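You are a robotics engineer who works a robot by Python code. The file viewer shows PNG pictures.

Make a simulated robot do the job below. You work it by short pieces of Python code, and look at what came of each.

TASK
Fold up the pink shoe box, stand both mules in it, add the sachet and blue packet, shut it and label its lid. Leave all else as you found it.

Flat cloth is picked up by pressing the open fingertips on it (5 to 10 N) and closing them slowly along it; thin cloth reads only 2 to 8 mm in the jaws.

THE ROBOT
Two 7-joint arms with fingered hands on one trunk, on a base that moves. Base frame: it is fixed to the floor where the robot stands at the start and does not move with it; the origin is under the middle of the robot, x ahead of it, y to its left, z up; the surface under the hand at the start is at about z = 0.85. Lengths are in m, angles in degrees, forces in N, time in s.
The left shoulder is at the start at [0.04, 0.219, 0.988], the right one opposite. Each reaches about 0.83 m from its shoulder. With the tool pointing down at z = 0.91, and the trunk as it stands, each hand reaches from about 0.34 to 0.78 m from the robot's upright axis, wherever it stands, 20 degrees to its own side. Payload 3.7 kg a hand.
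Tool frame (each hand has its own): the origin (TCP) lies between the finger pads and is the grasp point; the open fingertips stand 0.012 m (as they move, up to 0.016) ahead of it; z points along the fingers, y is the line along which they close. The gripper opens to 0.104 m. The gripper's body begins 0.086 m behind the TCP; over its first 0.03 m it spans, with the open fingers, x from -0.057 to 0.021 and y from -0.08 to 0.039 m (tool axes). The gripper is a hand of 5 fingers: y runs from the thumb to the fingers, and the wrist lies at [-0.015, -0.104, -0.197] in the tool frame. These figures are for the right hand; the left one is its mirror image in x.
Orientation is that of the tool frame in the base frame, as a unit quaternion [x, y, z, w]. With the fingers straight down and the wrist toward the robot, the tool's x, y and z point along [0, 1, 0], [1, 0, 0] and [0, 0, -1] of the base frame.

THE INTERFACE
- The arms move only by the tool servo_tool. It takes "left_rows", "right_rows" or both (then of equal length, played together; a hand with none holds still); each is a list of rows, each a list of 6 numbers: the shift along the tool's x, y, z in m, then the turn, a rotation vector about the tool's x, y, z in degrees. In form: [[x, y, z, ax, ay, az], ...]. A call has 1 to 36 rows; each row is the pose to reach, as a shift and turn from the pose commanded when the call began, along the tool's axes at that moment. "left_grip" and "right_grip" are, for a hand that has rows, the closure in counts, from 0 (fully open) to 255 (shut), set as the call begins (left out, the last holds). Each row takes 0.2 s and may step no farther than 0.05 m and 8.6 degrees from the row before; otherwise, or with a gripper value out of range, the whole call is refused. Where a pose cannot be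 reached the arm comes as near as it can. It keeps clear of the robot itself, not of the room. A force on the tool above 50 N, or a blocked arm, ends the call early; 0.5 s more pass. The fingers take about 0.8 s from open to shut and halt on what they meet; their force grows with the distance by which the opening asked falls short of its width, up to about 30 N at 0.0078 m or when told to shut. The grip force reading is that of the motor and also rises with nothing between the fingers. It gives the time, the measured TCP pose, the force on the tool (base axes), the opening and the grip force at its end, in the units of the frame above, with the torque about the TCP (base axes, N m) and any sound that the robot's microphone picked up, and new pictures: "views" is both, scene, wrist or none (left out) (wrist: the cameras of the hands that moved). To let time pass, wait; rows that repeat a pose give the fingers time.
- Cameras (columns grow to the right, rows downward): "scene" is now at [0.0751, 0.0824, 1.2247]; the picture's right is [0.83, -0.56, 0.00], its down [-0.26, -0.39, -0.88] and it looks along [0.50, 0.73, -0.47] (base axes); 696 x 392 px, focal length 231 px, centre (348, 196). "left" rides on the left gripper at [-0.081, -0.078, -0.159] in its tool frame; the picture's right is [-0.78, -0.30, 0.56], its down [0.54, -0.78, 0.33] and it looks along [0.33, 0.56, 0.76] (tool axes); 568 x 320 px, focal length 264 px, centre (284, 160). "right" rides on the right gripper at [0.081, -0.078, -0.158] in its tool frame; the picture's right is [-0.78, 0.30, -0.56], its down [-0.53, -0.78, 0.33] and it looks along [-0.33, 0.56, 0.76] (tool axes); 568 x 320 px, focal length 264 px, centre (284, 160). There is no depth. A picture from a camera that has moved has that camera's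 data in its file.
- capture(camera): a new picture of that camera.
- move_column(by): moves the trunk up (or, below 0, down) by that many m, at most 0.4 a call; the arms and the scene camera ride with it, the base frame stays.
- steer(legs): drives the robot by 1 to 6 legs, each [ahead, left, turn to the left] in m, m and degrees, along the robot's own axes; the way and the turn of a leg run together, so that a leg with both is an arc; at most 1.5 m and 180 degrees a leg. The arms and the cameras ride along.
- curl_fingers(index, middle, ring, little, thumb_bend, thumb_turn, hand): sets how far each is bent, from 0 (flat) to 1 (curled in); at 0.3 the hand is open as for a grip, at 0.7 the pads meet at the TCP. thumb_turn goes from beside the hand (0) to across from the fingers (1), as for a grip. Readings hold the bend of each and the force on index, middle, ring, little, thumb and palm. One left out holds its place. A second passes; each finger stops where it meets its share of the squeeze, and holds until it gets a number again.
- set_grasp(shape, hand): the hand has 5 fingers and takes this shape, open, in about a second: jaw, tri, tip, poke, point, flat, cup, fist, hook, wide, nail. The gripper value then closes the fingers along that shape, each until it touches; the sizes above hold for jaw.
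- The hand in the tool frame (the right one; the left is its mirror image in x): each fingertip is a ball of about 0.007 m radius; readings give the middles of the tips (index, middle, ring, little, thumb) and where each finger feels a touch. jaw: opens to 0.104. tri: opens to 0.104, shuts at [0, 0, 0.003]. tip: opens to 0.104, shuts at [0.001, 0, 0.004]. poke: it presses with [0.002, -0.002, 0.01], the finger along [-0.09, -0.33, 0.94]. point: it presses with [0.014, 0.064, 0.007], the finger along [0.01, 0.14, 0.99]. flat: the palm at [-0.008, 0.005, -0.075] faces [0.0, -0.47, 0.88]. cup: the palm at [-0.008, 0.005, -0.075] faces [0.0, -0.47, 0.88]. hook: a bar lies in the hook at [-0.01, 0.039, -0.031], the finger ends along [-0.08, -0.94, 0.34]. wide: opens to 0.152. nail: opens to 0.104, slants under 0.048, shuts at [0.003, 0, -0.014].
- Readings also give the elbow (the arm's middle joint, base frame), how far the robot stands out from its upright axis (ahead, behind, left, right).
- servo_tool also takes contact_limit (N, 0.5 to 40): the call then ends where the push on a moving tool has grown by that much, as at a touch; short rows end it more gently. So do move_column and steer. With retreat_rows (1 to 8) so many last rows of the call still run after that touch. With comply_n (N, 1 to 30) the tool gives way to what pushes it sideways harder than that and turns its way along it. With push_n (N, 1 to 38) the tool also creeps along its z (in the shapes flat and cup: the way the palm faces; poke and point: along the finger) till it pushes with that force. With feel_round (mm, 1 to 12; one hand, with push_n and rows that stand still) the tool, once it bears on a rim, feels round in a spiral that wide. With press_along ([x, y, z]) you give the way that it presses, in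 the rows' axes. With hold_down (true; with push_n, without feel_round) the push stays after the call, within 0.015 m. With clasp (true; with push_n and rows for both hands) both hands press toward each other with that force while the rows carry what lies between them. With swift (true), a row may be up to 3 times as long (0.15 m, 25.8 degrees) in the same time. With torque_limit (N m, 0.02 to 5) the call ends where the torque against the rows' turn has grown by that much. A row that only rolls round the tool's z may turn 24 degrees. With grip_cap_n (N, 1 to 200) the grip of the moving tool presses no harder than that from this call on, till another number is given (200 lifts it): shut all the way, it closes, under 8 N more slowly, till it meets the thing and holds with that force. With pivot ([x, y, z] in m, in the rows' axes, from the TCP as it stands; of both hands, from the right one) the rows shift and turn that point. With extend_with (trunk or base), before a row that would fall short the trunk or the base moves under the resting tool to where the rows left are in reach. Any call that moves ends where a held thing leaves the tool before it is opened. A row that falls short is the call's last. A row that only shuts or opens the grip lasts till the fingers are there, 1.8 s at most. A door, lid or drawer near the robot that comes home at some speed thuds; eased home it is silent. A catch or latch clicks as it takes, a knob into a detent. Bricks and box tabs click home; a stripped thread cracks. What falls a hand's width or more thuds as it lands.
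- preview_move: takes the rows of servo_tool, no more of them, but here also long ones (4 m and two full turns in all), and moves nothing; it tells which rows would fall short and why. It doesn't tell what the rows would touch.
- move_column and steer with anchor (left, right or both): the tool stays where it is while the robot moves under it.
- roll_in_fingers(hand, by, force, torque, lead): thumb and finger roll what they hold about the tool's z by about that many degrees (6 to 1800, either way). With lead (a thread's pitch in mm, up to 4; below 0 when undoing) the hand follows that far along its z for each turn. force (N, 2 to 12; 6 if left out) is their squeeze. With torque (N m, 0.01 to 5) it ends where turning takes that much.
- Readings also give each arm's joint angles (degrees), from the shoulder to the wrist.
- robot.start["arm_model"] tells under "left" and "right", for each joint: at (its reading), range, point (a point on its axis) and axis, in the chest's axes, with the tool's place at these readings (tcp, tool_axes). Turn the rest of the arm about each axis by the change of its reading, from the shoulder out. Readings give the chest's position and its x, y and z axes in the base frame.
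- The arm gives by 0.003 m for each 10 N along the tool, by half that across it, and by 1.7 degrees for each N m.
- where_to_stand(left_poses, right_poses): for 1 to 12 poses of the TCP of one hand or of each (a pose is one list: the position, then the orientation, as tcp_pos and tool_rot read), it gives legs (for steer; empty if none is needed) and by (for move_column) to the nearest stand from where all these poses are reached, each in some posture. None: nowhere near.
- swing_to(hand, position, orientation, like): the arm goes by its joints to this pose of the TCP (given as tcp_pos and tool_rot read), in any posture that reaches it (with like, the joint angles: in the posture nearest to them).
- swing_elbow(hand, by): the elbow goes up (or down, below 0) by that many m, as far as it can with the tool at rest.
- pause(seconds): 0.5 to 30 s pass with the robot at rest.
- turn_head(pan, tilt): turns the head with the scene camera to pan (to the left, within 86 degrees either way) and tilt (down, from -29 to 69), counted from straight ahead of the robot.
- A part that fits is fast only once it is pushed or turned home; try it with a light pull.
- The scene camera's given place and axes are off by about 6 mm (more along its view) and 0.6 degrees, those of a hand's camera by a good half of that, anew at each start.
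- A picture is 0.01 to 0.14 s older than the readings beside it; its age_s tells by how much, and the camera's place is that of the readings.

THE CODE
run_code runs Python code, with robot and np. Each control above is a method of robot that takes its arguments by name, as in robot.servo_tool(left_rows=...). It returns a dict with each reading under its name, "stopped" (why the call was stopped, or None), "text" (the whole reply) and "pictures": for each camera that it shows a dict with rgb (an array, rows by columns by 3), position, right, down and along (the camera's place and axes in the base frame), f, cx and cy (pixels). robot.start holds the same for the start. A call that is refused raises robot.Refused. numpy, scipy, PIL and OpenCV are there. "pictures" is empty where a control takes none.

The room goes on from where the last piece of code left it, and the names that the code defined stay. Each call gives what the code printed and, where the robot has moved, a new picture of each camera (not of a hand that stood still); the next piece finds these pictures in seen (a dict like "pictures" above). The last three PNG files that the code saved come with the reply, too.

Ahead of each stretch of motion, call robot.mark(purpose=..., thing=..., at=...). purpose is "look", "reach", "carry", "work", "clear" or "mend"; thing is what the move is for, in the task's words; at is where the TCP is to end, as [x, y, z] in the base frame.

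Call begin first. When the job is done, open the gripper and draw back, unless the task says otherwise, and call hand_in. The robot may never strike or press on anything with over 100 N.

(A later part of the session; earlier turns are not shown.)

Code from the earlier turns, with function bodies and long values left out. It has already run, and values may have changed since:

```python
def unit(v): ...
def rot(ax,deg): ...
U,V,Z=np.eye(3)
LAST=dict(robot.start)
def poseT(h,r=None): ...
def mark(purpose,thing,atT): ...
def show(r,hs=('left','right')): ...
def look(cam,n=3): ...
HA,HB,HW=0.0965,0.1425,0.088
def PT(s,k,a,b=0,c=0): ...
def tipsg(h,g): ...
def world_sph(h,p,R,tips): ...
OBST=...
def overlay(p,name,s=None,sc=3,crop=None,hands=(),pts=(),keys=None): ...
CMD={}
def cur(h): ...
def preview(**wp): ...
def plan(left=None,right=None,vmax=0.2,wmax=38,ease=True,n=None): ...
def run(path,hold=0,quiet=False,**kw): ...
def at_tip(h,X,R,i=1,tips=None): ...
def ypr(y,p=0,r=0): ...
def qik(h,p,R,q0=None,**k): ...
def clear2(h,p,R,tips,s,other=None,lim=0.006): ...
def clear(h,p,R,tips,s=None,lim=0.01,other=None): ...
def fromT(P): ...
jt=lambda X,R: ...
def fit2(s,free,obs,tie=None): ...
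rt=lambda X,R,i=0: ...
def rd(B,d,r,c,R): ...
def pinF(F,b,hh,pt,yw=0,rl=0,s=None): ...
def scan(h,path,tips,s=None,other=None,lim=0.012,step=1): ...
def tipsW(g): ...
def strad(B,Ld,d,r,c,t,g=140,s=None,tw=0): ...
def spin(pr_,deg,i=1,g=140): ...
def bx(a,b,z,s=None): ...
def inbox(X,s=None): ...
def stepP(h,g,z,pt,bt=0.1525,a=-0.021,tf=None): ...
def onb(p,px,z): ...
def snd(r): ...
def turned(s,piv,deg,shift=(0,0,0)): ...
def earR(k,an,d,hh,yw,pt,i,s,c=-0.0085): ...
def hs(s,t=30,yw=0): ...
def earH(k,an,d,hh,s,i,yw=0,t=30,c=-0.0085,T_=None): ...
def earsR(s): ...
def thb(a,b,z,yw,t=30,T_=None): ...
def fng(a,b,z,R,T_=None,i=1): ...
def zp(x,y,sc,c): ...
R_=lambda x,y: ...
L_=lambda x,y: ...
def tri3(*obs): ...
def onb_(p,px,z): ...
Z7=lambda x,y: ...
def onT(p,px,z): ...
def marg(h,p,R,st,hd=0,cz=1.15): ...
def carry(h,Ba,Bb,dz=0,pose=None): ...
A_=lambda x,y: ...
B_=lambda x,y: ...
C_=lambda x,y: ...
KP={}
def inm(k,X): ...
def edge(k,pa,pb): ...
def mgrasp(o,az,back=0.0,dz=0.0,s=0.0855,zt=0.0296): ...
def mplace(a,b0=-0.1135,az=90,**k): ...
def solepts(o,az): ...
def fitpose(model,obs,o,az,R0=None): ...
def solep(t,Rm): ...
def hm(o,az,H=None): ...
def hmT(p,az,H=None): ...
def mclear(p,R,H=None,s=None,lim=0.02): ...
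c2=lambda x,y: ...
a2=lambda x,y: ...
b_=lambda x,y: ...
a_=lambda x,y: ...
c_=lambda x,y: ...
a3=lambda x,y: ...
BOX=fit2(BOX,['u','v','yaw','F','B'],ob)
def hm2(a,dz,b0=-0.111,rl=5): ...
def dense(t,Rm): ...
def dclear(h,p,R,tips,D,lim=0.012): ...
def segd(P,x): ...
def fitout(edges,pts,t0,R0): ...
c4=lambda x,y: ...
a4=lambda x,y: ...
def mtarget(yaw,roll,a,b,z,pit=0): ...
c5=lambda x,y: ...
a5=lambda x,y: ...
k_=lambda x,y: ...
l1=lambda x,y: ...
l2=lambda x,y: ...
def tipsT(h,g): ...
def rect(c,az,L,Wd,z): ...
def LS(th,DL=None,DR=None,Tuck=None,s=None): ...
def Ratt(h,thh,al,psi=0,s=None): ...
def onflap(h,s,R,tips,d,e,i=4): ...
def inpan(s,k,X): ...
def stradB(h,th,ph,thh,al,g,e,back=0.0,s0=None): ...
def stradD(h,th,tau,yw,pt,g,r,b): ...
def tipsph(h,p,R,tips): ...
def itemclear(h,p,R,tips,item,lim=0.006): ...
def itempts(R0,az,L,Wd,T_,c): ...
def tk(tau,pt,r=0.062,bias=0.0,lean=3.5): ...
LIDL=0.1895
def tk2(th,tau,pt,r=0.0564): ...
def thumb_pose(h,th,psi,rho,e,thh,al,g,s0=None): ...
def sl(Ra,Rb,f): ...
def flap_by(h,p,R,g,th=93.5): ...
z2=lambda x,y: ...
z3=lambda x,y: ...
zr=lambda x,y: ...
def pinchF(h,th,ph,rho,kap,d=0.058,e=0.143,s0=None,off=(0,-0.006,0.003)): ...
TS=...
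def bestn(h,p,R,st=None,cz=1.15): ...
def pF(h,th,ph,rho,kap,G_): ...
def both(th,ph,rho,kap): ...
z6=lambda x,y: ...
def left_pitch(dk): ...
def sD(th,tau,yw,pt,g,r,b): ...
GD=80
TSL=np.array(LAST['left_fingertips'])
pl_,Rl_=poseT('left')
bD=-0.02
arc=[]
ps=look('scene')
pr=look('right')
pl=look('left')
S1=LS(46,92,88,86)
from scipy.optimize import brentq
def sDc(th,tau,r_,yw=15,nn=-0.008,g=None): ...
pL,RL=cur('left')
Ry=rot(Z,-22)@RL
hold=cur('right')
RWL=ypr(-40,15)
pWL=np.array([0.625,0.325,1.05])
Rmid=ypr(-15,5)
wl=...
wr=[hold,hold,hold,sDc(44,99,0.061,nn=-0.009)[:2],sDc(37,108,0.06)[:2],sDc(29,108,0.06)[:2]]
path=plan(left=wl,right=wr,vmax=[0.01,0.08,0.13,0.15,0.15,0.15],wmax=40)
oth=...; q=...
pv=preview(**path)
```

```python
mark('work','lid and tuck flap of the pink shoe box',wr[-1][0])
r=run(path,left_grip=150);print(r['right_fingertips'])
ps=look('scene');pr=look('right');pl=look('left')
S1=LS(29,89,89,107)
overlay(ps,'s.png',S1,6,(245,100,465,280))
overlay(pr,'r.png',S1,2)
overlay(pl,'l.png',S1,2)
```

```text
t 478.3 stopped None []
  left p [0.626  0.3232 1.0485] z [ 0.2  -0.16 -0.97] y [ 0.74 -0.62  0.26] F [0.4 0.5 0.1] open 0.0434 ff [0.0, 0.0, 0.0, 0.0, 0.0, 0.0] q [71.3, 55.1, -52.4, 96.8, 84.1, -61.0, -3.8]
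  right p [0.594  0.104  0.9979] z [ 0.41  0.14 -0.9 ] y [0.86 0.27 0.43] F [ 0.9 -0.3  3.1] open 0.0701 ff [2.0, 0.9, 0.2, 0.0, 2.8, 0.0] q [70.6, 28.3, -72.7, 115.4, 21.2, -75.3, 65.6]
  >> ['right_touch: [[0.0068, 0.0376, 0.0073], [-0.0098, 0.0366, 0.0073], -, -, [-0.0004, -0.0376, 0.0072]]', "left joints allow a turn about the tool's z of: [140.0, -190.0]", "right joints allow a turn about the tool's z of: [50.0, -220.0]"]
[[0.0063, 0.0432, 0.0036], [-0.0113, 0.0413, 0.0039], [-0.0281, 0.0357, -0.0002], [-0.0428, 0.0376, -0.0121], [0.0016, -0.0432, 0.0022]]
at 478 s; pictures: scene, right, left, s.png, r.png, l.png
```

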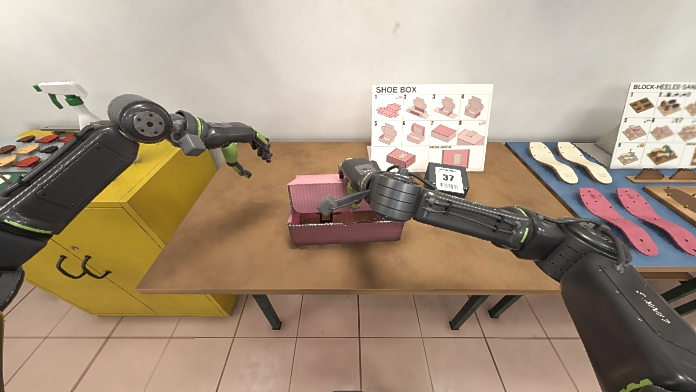

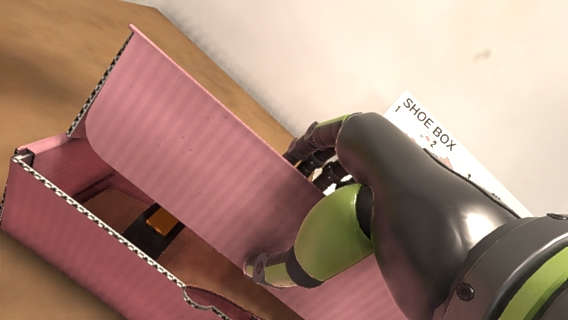

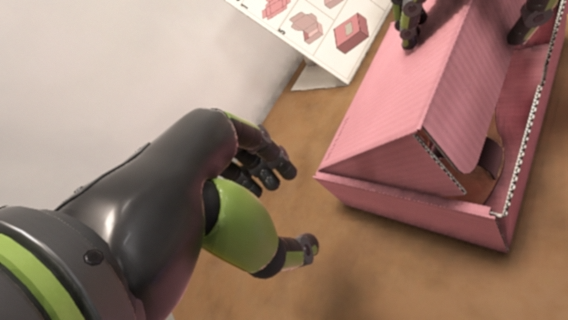

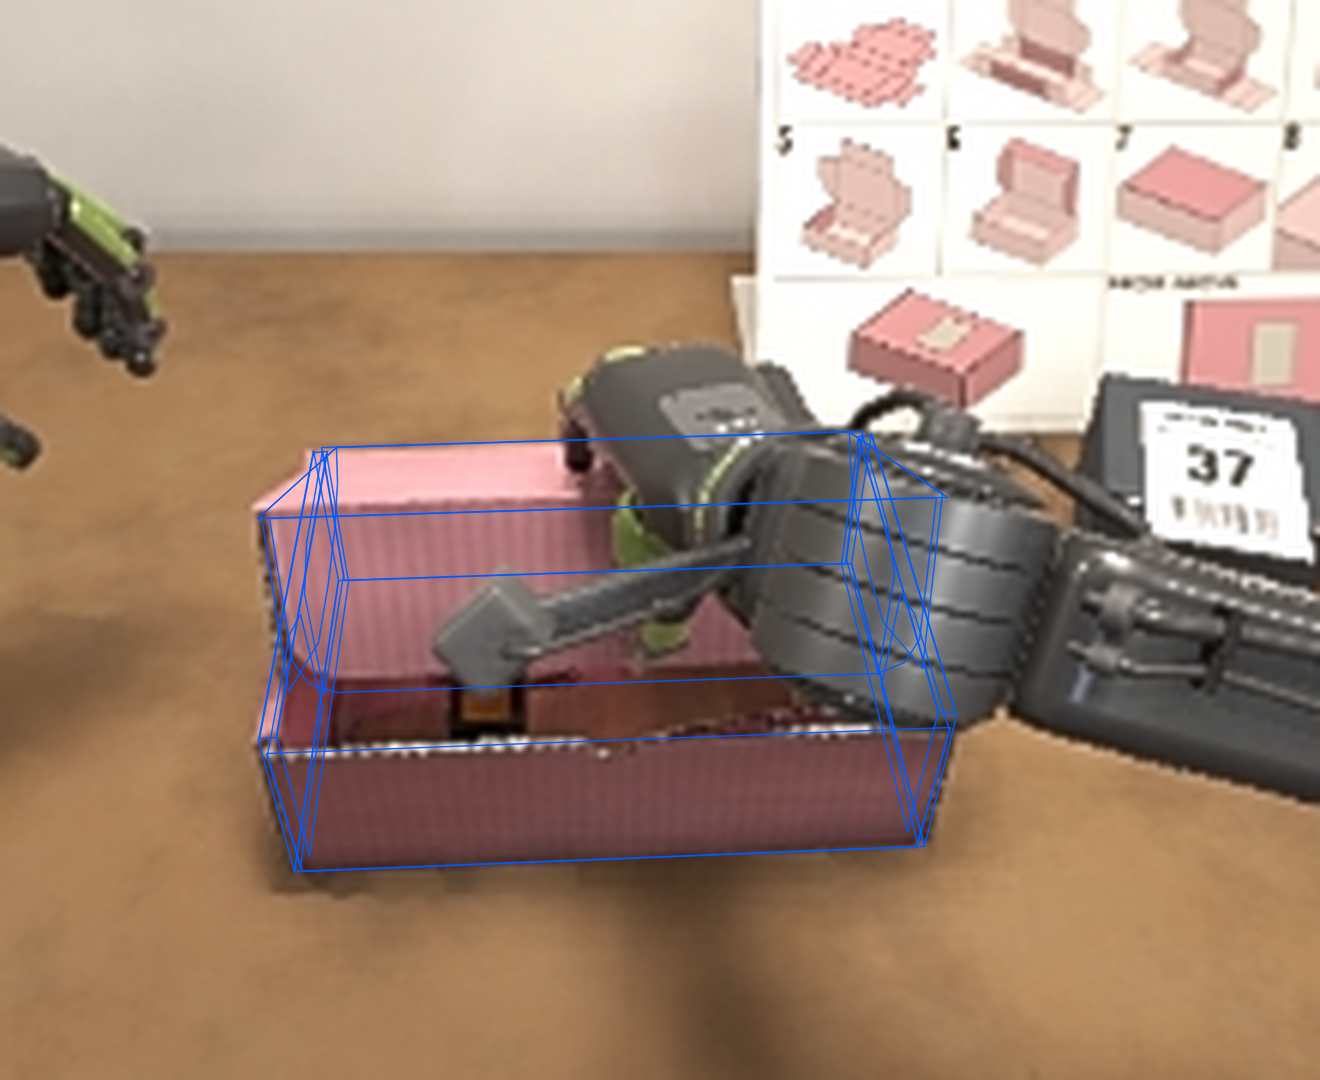

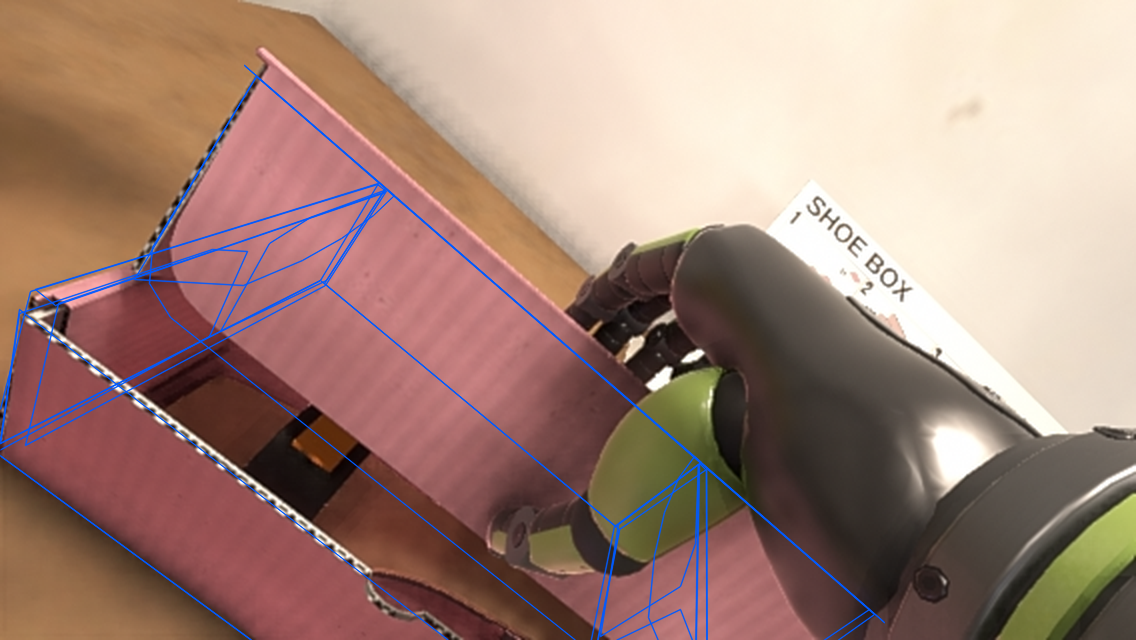

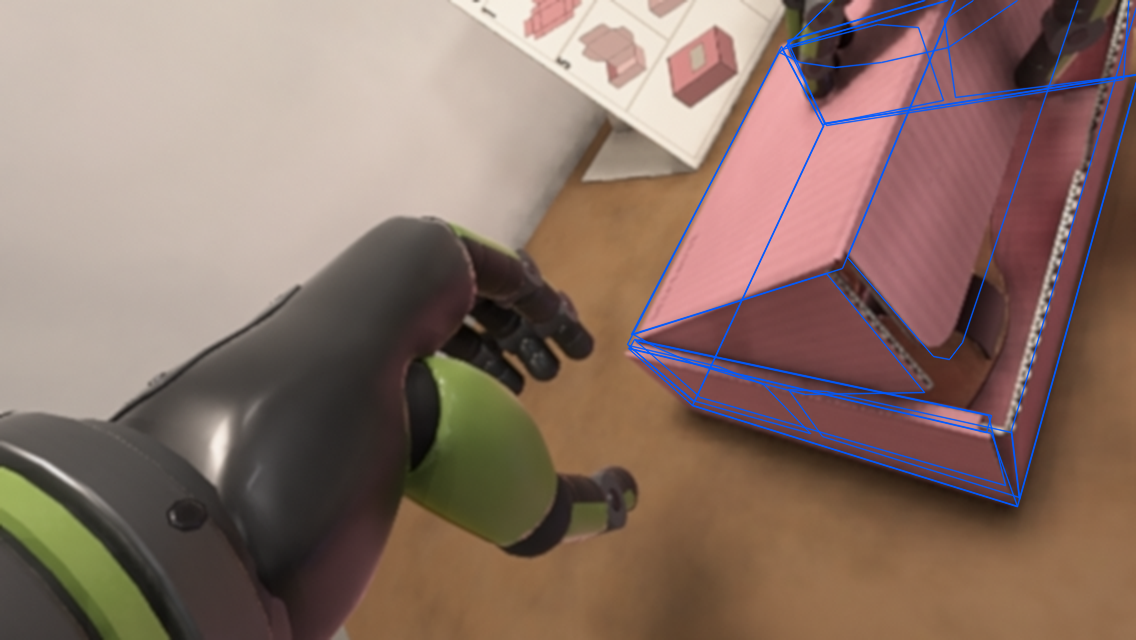

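```python
BOX.update(v=0.1155)
TD=np.array(LAST['right_fingertips'])
def sDt(th,a,z,yw=15,nn=-0.0065):
    s=LS(th,90,90,90)
    def pose(pt):
        R=ypr(yw+BOX['yaw'],pt);return at_tip('right',bx(a,bD,z),R,4,TD)
    f=lambda pt:max(inpan(s,'Lid',pose(pt)[0]+pose(pt)[1]@TD[i])[2] for i in(0,1))-nn
    pt=brentq(f,-30,60);p,R=pose(pt);return p,R,pt,inpan(s,'Lid',p+R@TD[0])
p,R=cur('right');print('thumb now',inbox(p+R@TD[4]),inpan(LS(30.2),'Lid',p+R@TD[0]))
w=[]
for a in[(25,107,0.059),(20.5,104,0.053)]:
    p,R,pt,tp=sDc(*a,nn=-0.0065);w.append((p,R));print(a,p.round(4),round(pt,1),inbox(p+R@TD[4]).round(4))
for a in[(15,-0.099,0.106),(8,-0.102,0.104),(-1.8,-0.100,0.102)]:
    p,R,pt,tp=sDt(*a);w.append((p,R));print(a,p.round(4),round(pt,1),tp.round(3),bestn('right',p,R))
path=plan(right=w,vmax=0.03,wmax=16)
oth=world_sph('left',*poseT('left'),LAST['left_fingertips'])[0]
for p,R in path['right'][::3]:print(p.round(3),{k:v for k,v in clear2('right',p,R,TD,LS(0,90,90,88),oth,0.008).items()})
print(len(path['right']));pv=preview(**path)
```

```text
thumb now [-0.0846 -0.0196  0.1228] [ 0.1315  0.0053 -0.0054]
(25, 107, 0.059) [0.5899 0.1029 0.9849] 26.7 [-0.0874 -0.0184  0.111 ]
(20.5, 104, 0.053) [0.5867 0.1028 0.976 ] 25.5 [-0.091  -0.0184  0.1029]
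(15, -0.099, 0.106) [0.5818 0.1018 0.9717] 14.9 [ 0.126  0.006 -0.007] 32
(8, -0.102, 0.104) [0.5803 0.1021 0.9632] 6.0 [ 0.123  0.007 -0.007] 38
(-1.8, -0.1, 0.102) [0.5827 0.1023 0.9518] -6.5 [ 0.119  0.007 -0.007] 43
[0.592 0.102 0.993] {}
[0.587 0.103 0.976] {'thumb_tip>Lid': 7, 'thumb_tip>Tuck': 7}
[0.582 0.102 0.972] {}
[0.58  0.102 0.964] {}
[0.581 0.102 0.956] {'thumb_tip>F': 7, 'idx_tip>Lid': 2, 'mid_tip>Lid': 2, 'ring_tip>Lid': 6}
15
every row is in reach
right fingertips at the last pose, as now bent (base frame): [[0.513, 0.374, 0.943], [0.523, 0.36, 0.943], [0.532, 0.345, 0.948], [0.544, 0.336, 0.96], [0.453, 0.312, 0.954]]
at 478 s; pictures: scene
```

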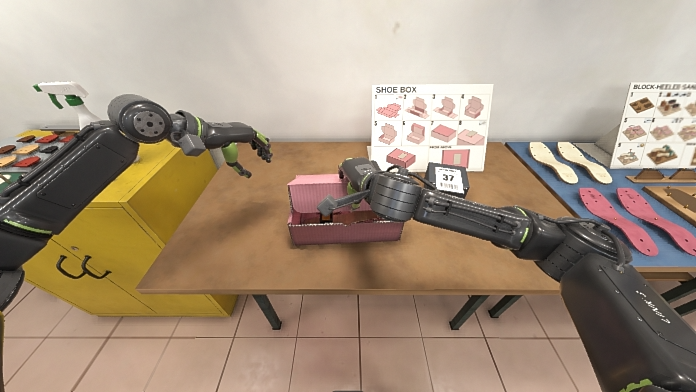

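```python
mark('work','lid of the pink shoe box',w[-1][0])
r=run(path,contact_limit=12);print(r['right_fingertips'])
ps=look('scene');pr=look('right');pl=look('left')
S1=LS(0,89,89,88)
overlay(ps,'s.png',None,6,(245,100,465,280))
overlay(pr,'r.png',None,2)
overlay(pl,'l.png',None,4,(284,0,568,280))
```

```text
[right off target by 0.0046 m, 0.4 deg]
t 482.0 stopped None []
  right p [0.5853 0.1051 0.9544] z [-0.11 -0.03 -0.99] y [ 0.95  0.3  -0.11] F [-0.9 -0.6  4.1] open 0.0695 ff [1.2, 3.2, 0.0, 0.1, 0.0, 0.1] q [77.3, 19.0, -71.4, 93.5, 54.2, -85.6, 51.2]
  >> ['right_touch: [[0.0105, 0.0442, 0.0104], [-0.0107, 0.042, 0.0125], -, -, -]', "right joints allow a turn about the tool's z of: [110.0, -110.0]"]
[[0.0049, 0.0415, 0.0042], [-0.0108, 0.0422, 0.0028], [-0.0274, 0.0432, 0.0004], [-0.0425, 0.0454, -0.013], [-0.0001, -0.0432, 0.0029]]
at 482 s; pictures: scene, right, s.png, r.png, l.png
```

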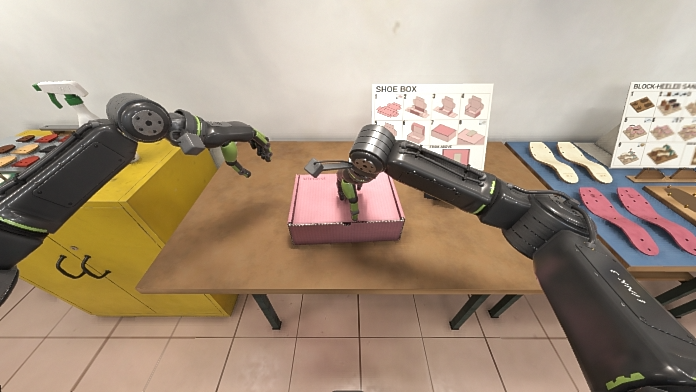

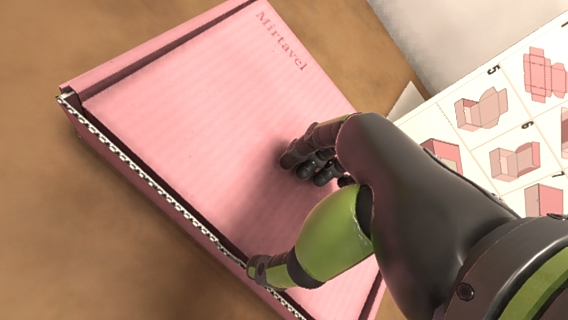

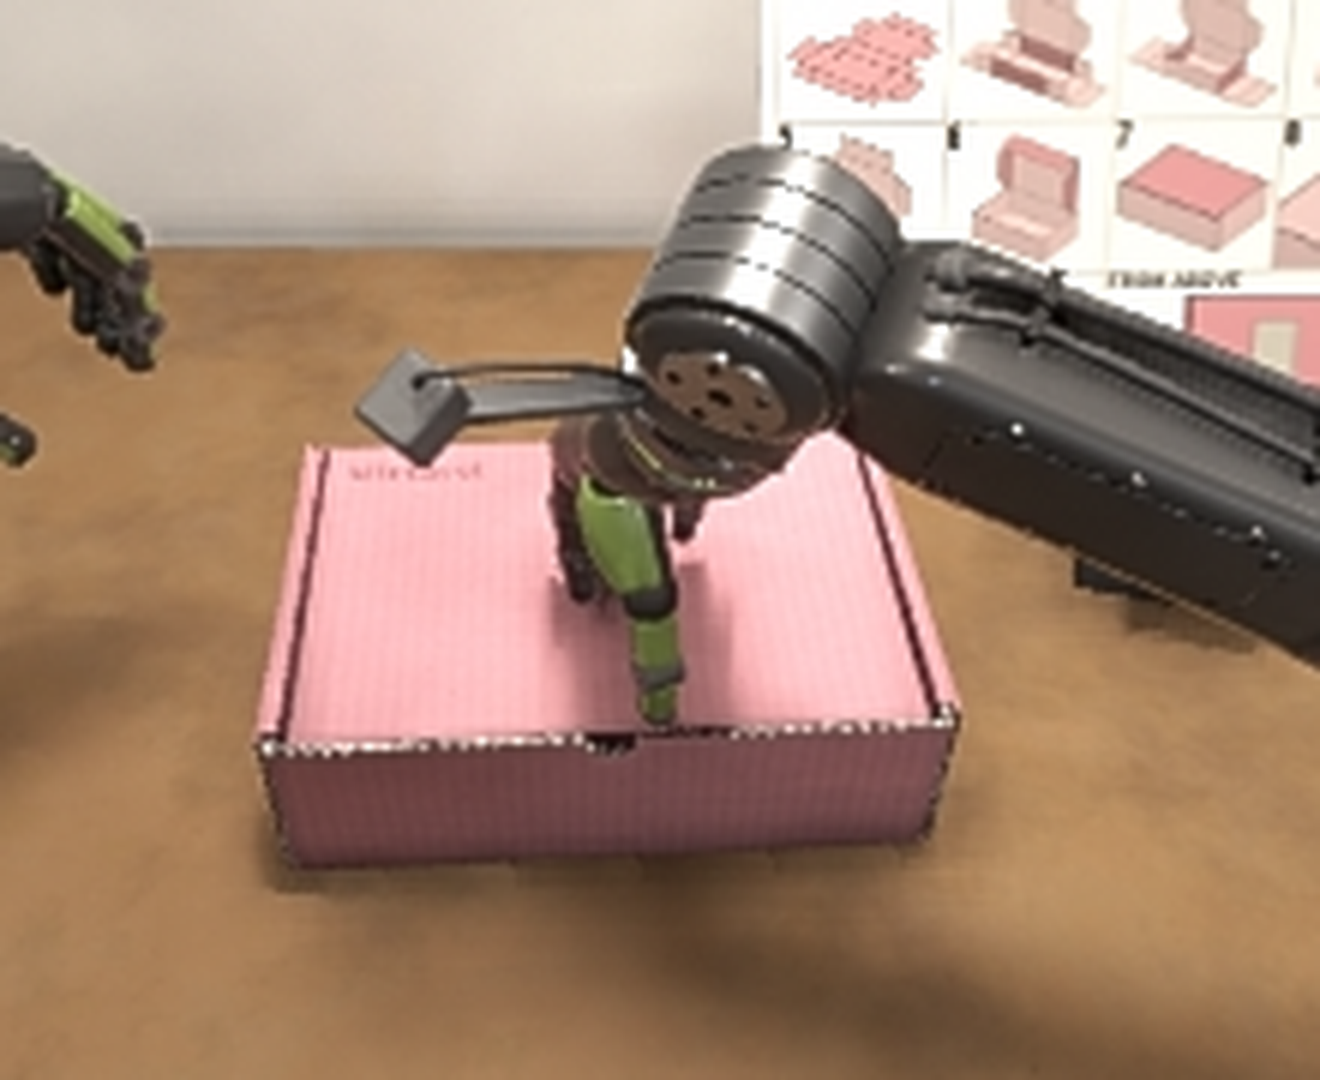

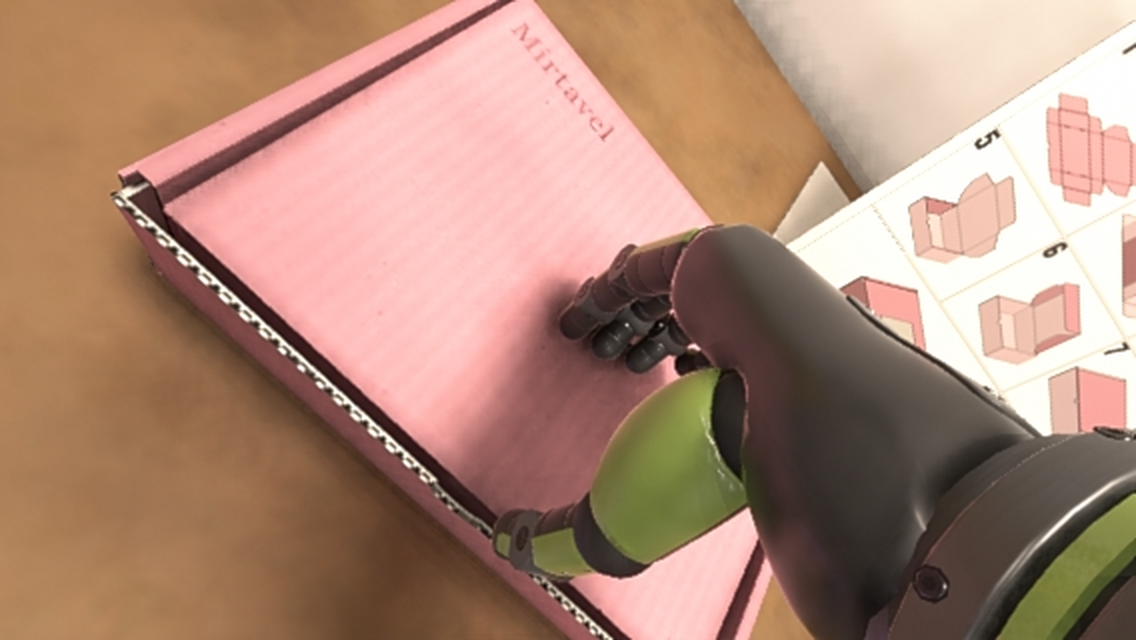

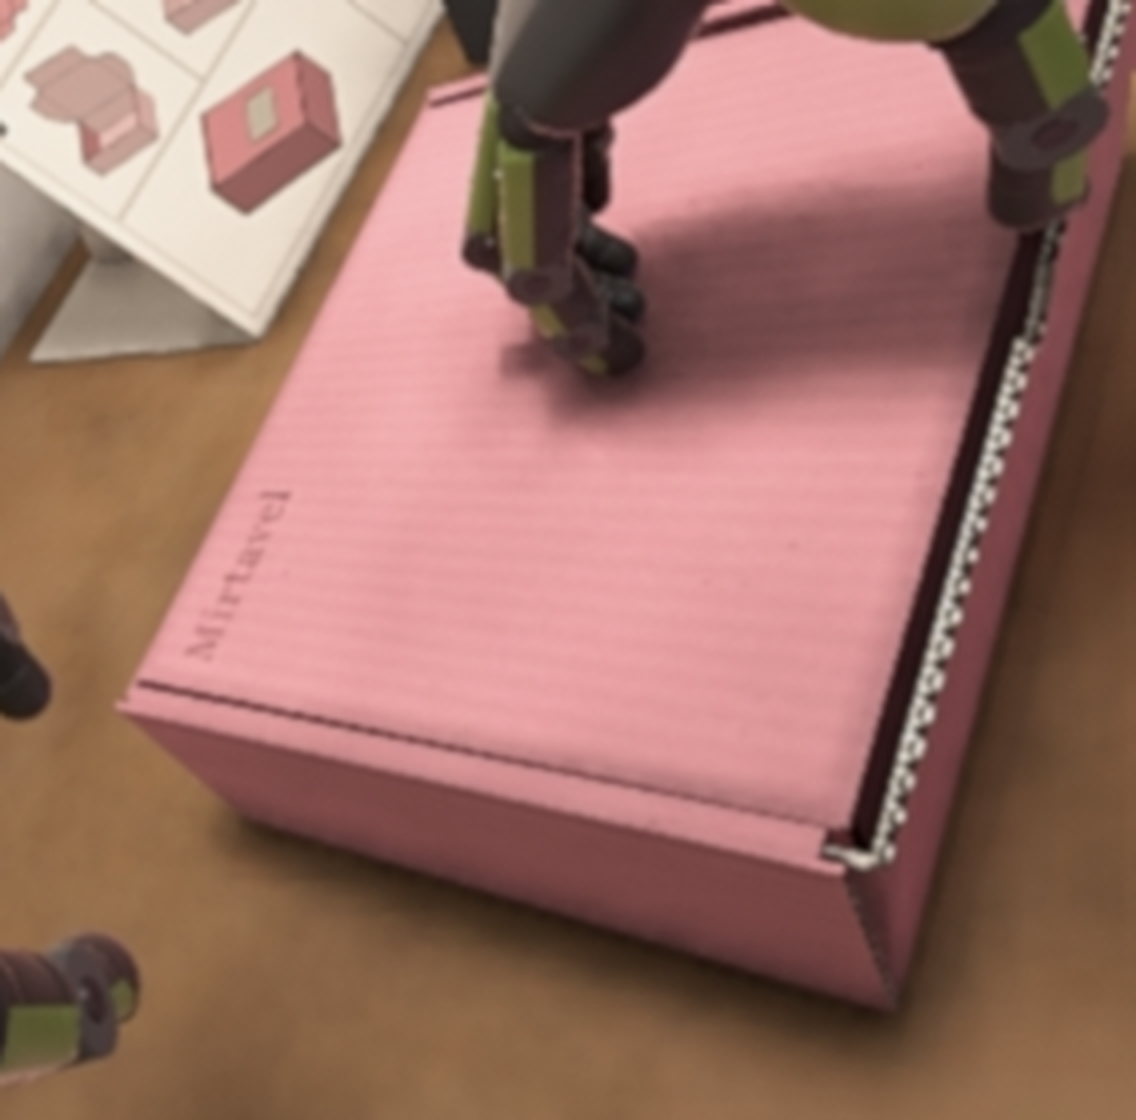

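```python
zl=lambda x,y:zp(x,y,4,(284,0))
obs=[(ps,z6(300,866),'F',(0,0.141)),(ps,z6(924,841),'F',(0,-0.141)),(ps,z6(264,748),'F',(HW,0.139)),(ps,z6(953,719),'F',(HW,-0.139)),(ps,z6(450,444),'Lid',(0,-0.1,0,0.1)),
 (pr,z2(113,196),'F',(HW,0.139)),(pr,z2(166,210),'Lid',(LIDL,0.1315,-0.001)),(pr,z2(620,115),'Lid',(0,-0.1,0,0.1)),(pr,z2(400,425),'Lid',(LIDL,-0.1,LIDL,0.1)),
 (pl,zl(893,1010),'F',(0,0.141)),(pl,zl(882,858),'F',(HW,0.139)),(pl,zl(140,680),'Lid',(0,0.1315,-0.001)),(pl,zl(430,105),'Lid',(0,-0.1315,-0.001)),(pl,zl(925,570),'Lid',(LIDL,-0.1,LIDL,0.1))]
S1=fit2(LS(0,89,89,88),['u','v','yaw','Lid','F'],obs);print(180-S1['B']-S1['Lid'])
BOX.update({k:S1[k] for k in('u','v','yaw','Lid','F')});BOX.update(DL=89,DR=89,Tuck=87)
CL=PT(BOX,'Lid',LIDL/2,0,-0.001);print('lid centre',CL)
print({k:np.round(v,4) for k,v in KP.items() if k.startswith('l')});print(OBST)
LN=(np.array(KP['lNL'])+KP['lNR'])/2;LF=(np.array(KP['lFL'])+KP['lFR'])/2;azL=np.degrees(np.arctan2(*(LF-LN)[1::-1]));print(LN,azL)
Ab=rot(Z,BOX['yaw'])@U
for rel in(0,8,16,25):
    R=ypr(azL+rel,60);p=LN+unit(LF-LN)*0.011;pre=p-0.05*unit(LF-LN)
    out=[rel,bestn('right',p,R),bestn('right',pre,R),clear('right',p,R,tipsg('right',160),BOX,0.04),clear('right',pre,R,tipsg('right',160),BOX,0.04)]
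    for pt in(60,48):
        R2=ypr(BOX['yaw']+rel,pt);p2=CL-Ab*0.047+Z*(0.06 if pt==60 else 0.016);out+=[bestn('right',p2,R2),clear('right',p2,R2,TS,BOX,0.012)]
    print(*out,sep='\n   ')
```

```text
{'u': 0.6376, 'v': 0.114, 'yaw': 2.877, 'Lid': 96.9156, 'F': 88.7064} res [-0.6  1.3 -0.2  1.1  0.3  0.  -0.4  0.5 -0.1 -1.3 -2.3  1.6 -0.1 -1.   0.1  5.1 -0.4 -0.1 -0.2 -1.9 -3.2 -1.1 -0.5 -1.8]
-3.997291470244477
lid centre [0.644  0.1143 0.9348]
{'lFL': array([ 0.799 , -0.1814,  0.9241]), 'lFR': array([ 0.7811, -0.2572,  0.9233]), 'lNR': array([ 0.6683, -0.2279,  0.9222]), 'lNL': array([ 0.6856, -0.1519,  0.9238])}
{'table': ([0.416, -0.56, 0.825], [1.085, 0.602, 0.85]), 'cab': ([0.655, 0.775, 0], [1.1, 1.7, 0.898]), 'board': ([0.855, -0.38, 0.848], [1.06, 0.06, 1.16]), 'disp': ([0.697, -0.283, 0.85], [0.83, -0.141, 0.924]), 'label': ([0.668, -0.23, 0.922], [0.72, -0.15, 0.924])}
[ 0.677  -0.1899  0.923 ] -14.571123636784261
0
   46
   35
   {'cam>F': 6, 'cam>Lid': 19, 'cam>Tuck': 22, 'cam>FR': 6, 'cam>DR': 24, 'cam>SR': 5, 'cam>TR': 7, 'cam>IR': 12, 'thumb_tip>table': 40, 'wrist>table': 31, 'idx>disp': 33, 'idx_tip>disp': 13, 'mid>disp': 33, 'mid_tip>disp': 13, 'ring>disp': 38, 'ring_tip>disp': 16, 'lit_tip>disp': 29, 'thumb>disp': 37, 'thumb_tip>disp': 13, 'idx>label': 33, 'idx_tip>label': 13, 'mid>label': 32, 'mid_tip>label': 13, 'ring>label': 35, 'ring_tip>label': 16, 'lit>label': 39, 'lit_tip>label': 23, 'thumb>label': 20, 'thumb_tip>label': 17}
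   {'cam>F': 39, 'cam>FR': 39, 'cam>SR': 40, 'thumb_tip>table': 39, 'wrist>table': 31, 'idx_tip>disp': 38, 'idx>label': 38, 'idx_tip>label': 16, 'mid_tip>label': 18, 'ring_tip>label': 25, 'thumb_tip>label': 40}
   31
   {}
   32
   {'thumb>F': 3, 'idx_tip>Lid': 11, 'thumb>Lid': 5, 'thumb_tip>Lid': 2, 'thumb>Tuck': 10}
8
   46
   35
   {'cam>F': 35, 'cam>FR': 35, 'cam>SR': 33, 'cam>TR': 35, 'thumb_tip>table': 40, 'wrist>table': 31, 'idx>disp': 33, 'idx_tip>disp': 13, 'mid>disp': 33, 'mid_tip>disp': 13, 'ring>disp': 37, 'ring_tip>disp': 16, 'lit_tip>disp': 26, 'thumb>disp': 38, 'thumb_tip>disp': 14, 'idx>label': 33, 'idx_tip>label': 13, 'mid>label': 32, 'mid_tip>label': 13, 'ring>label': 35, 'ring_tip>label': 16, 'lit>label': 39, 'lit_tip>label': 24, 'thumb>label': 20, 'thumb_tip>label': 17}
   {'thumb_tip>table': 39, 'wrist>table': 31, 'idx_tip>disp': 38, 'mid_tip>disp': 40, 'idx>label': 39, 'idx_tip>label': 16, 'mid>label': 40, 'mid_tip>label': 17, 'ring_tip>label': 22, 'lit_tip>label': 37, 'thumb_tip>label': 40}
   28
   {}
   29
   {'thumb>F': 3, 'idx_tip>Lid': 11, 'thumb>Lid': 5, 'thumb_tip>Lid': 2, 'thumb>Tuck': 10}
16
   48
   37
   {'thumb_tip>table': 40, 'wrist>table': 31, 'idx>disp': 33, 'idx_tip>disp': 13, 'mid>disp': 33, 'mid_tip>disp': 13, 'ring>disp': 36, 'ring_tip>disp': 16, 'lit_tip>disp': 24, 'thumb>disp': 38, 'thumb_tip>disp': 14, 'idx>label': 33, 'idx_tip>label': 13, 'mid>label': 32, 'mid_tip>label': 13, 'ring>label': 35, 'ring_tip>label': 16, 'lit>label': 40, 'lit_tip>label': 24, 'thumb>label': 21, 'thumb_tip>label': 17}
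   {'thumb_tip>table': 39, 'wrist>table': 31, 'idx_tip>disp': 39, 'mid_tip>disp': 38, 'idx>label': 39, 'idx_tip>label': 16, 'mid>label': 39, 'mid_tip>label': 16, 'ring_tip>label': 20, 'lit_tip>label': 33, 'thumb_tip>label': 40}
   27
   {}
   28
   {'thumb>F': 4, 'idx_tip>Lid': 11, 'thumb>Lid': 5, 'thumb_tip>Lid': 2, 'thumb>Tuck': 11}
25
   51
   40
   {'thumb_tip>table': 40, 'wrist>table': 31, 'idx>disp': 33, 'idx_tip>disp': 13, 'mid>disp': 33, 'mid_tip>disp': 13, 'ring>disp': 35, 'ring_tip>disp': 16, 'lit_tip>disp': 23, 'thumb>disp': 38, 'thumb_tip>disp': 14, 'idx>label': 33, 'idx_tip>label': 13, 'mid>label': 32, 'mid_tip>label': 13, 'ring>label': 35, 'ring_tip>label': 16, 'lit>label': 40, 'lit_tip>label': 23, 'thumb>label': 20, 'thumb_tip>label': 17}
   {'thumb_tip>table': 39, 'wrist>table': 31, 'mid_tip>disp': 37, 'ring_tip>disp': 38, 'idx_tip>label': 17, 'mid>label': 38, 'mid_tip>label': 15, 'ring_tip>label': 18, 'lit_tip>label': 29, 'thumb_tip>label': 40}
   28
   {}
   29
   {'thumb>F': 5, 'idx_tip>Lid': 11, 'thumb>Lid': 5, 'thumb_tip>Lid': 2, 'thumb>Tuck': 11}
at 482 s; pictures: none, as the robot has not moved
```

```python
BOX['Lid']=180-BOX['B']+1.5
dL=unit((LF-LN)*[1,1,0]);RG=ypr(azL+8,60)
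pG=LN+dL*0.011;preG=pG-0.045*dL+Z*0.002
CMD.pop('right',None);pR,RR=cur('right')
wr=[(pR+np.array([0.0,-0.008,0.03]),sl(RR,RG,0.04)),(np.array([0.605,-0.02,1.02]),sl(RR,RG,0.4)),(np.array([0.63,-0.15,0.995]),sl(RR,RG,0.8)),(preG+np.array([-0.002,-0.002,0.02]),RG),(preG,RG)]
path=plan(right=wr,vmax=[0.1,0.18,0.18,0.12,0.07],wmax=40)
scan('right',path,tipsg('right',150),BOX,lim=0.025)
pv=preview(**path)
if 'every row is in reach' in pv['text']:
    mark('reach','label',pG)
    r=run(path,right_grip=150)
ps=look('scene');pr=look('right');pl=look('left')
pts=[KP[k] for k in('lNL','lNR','lFL','lFR')]
overlay(ps,'s.png',None,6,(270,130,500,270),pts=pts)
overlay(pr,'r.png',None,2,pts=pts)
overlay(pl,'l.png',None,4,(284,0,568,280))
```

```text
0 [0.585 0.104 0.966] {'thumb_tip>F': 23, 'idx_tip>Lid': 15, 'mid_tip>Lid': 14, 'ring_tip>Lid': 18, 'thumb_tip>Lid': 23, 'thumb_tip>Tuck': 24} (array([ 80.,  19., -74.,  94.,  56., -85.,  53.]), 30)
1 [0.585 0.097 0.984] {} (array([ 82.,  20., -73.,  96.,  56., -85.,  54.]), 29)
2 [0.588 0.078 0.998] {} (array([ 83.,  25., -74., 103.,  51., -85.,  58.]), 30)
3 [0.594 0.041 1.011] {} (array([ 83.,  32., -75., 110.,  46., -83.,  61.]), 32)
4 [0.601 0.    1.019] {} (array([ 83.,  40., -76., 115.,  40., -79.,  64.]), 28)
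5 [ 0.608 -0.036  1.02 ] {} (array([ 81.,  47., -77., 120.,  31., -75.,  67.]), 24)
6 [ 0.615 -0.075  1.015] {} (array([ 77.,  54., -78., 123.,  21., -69.,  71.]), 21)
7 [ 0.622 -0.112  1.008] {} (array([ 72.,  59., -79., 124.,   8., -64.,  77.]), 20)
8 [ 0.628 -0.142  0.999] {} (array([ 66.,  63., -79., 122.,  -7., -60.,  86.]), 21)
9 [ 0.633 -0.161  0.986] {} (array([ 60.,  64., -78., 120., -20., -59.,  95.]), 24)
10 [ 0.639 -0.177  0.964] {} (array([ 54.,  63., -78., 115., -33., -59., 104.]), 28)
11 [ 0.642 -0.183  0.945] {} (array([ 49.,  60., -79., 110., -45., -62., 112.]), 33)
12 [ 0.644 -0.183  0.93 ] {'idx_tip>label': 23, 'mid_tip>label': 23} (array([ 48.,  59., -79., 108., -47., -62., 114.]), 35)
13 [ 0.644 -0.181  0.925] {'idx_tip>label': 18, 'mid_tip>label': 18, 'ring_tip>label': 22} (array([ 47.,  58., -79., 108., -47., -62., 114.]), 36)
every row is in reach
right fingertips at the last pose, as now bent (base frame): [[0.682, 0.12, 0.957], [0.686, 0.103, 0.958], [0.689, 0.087, 0.96], [0.685, 0.069, 0.969], [0.642, 0.1, 0.884]]
t 485.2 stopped None []
  right p [ 0.6425 -0.183   0.923 ] z [ 0.86 -0.1  -0.5 ] y [ 0.5  -0.06  0.86] F [-0.1 -0.2  0.5] open 0.0422 ff [0.1, 0.0, 0.0, 0.0, 0.0, 0.0] q [38.5, 57.9, -67.8, 108.0, -48.7, -58.4, 110.2]
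  >> ["right joints allow a turn about the tool's z of: [200.0, -300.0]"]
at 485 s; pictures: scene, right, s.png, r.png, l.png
```

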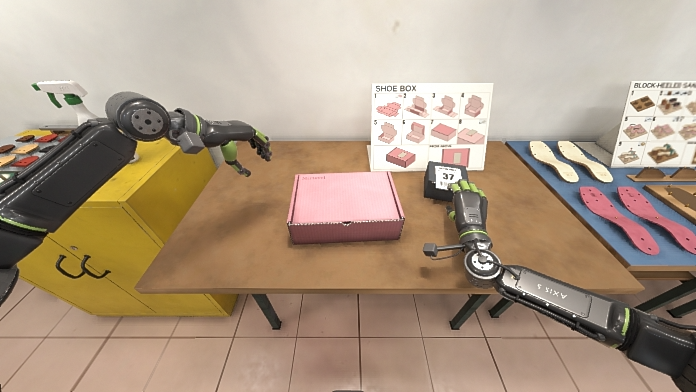

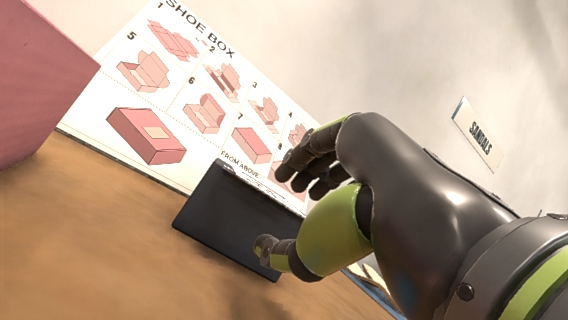

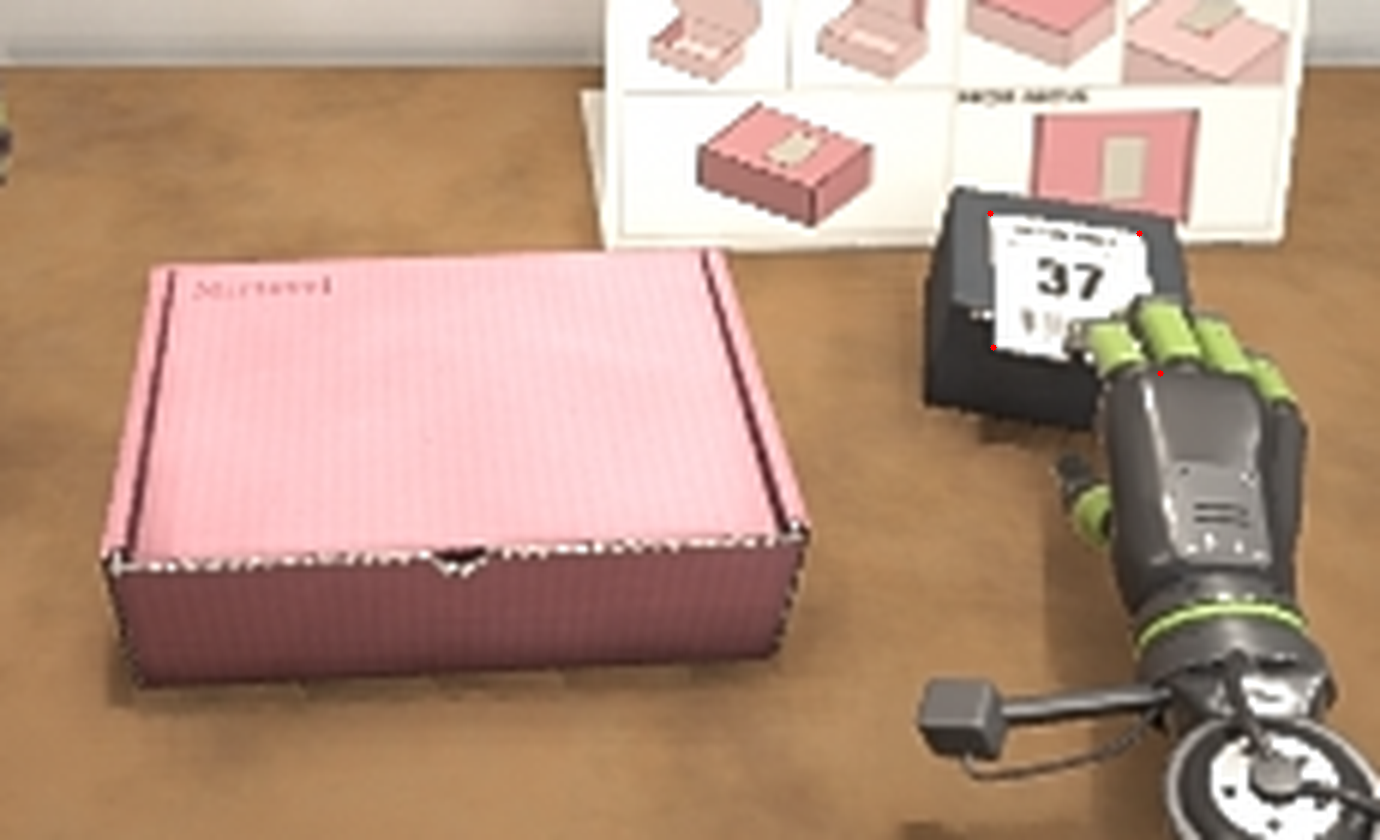

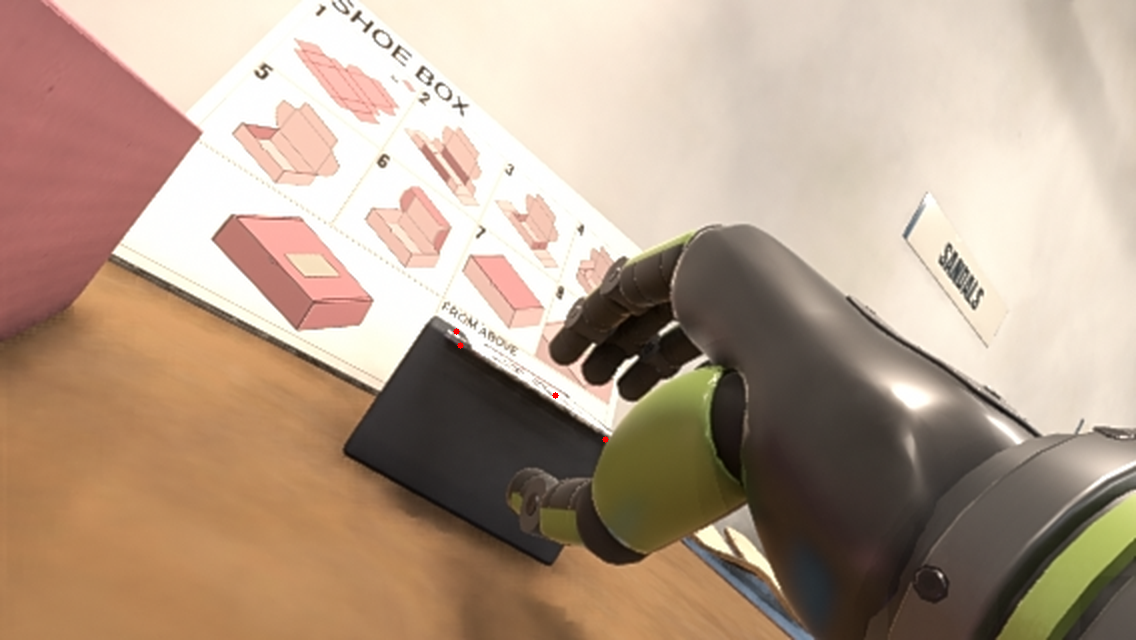

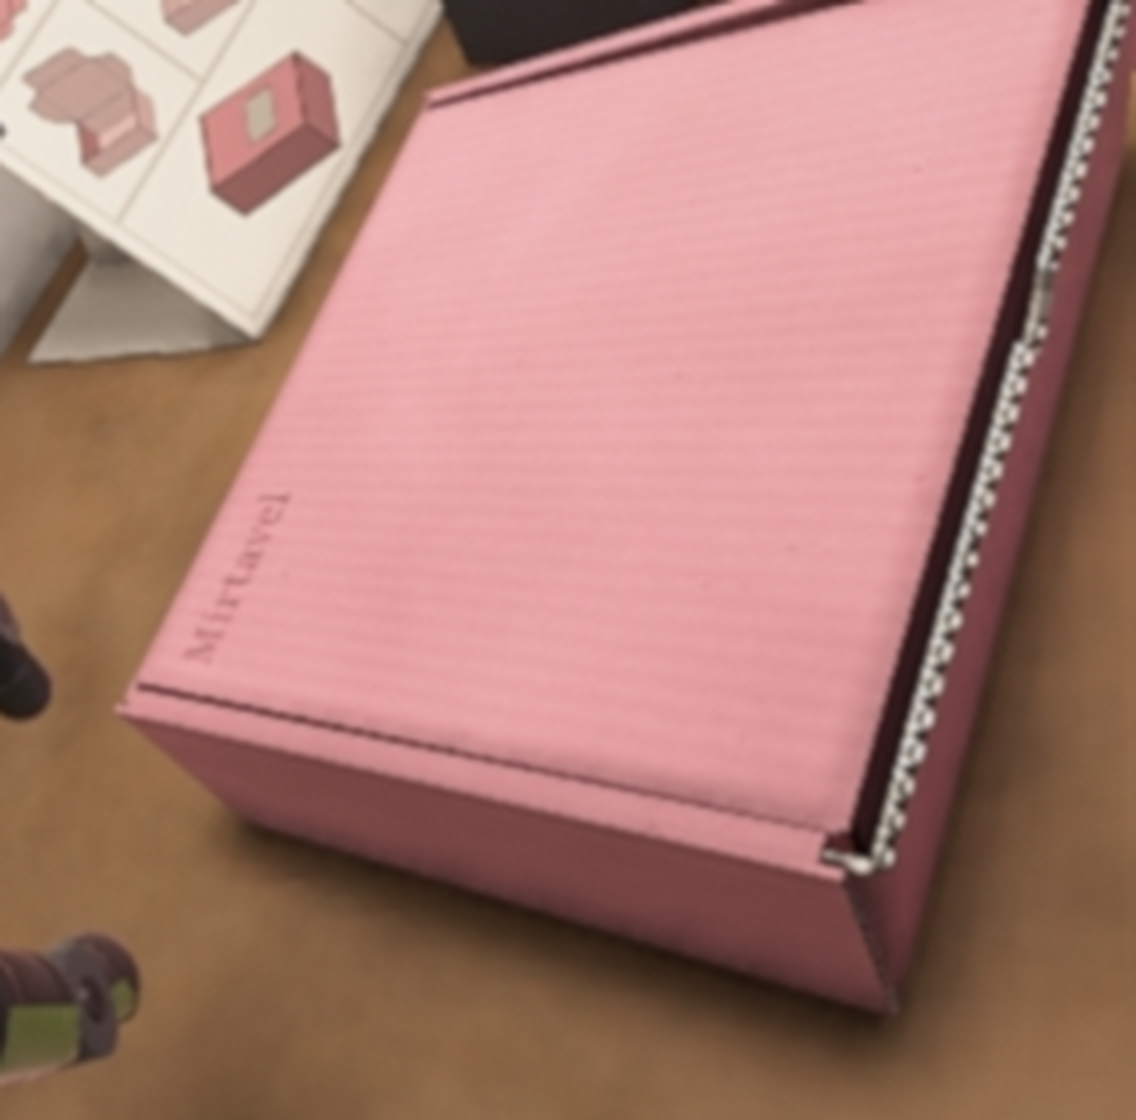

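```python
ps8=look('scene',10)
overlay(ps8,'s.png',None,20,(425,138,490,182))
overlay(pr,'r.png',None,8,(195,130,335,240))
overlay(pr,'r2.png',None,10,(95,95,200,175))
```

```text
at 485 s; pictures: s.png, r.png, r2.png
```

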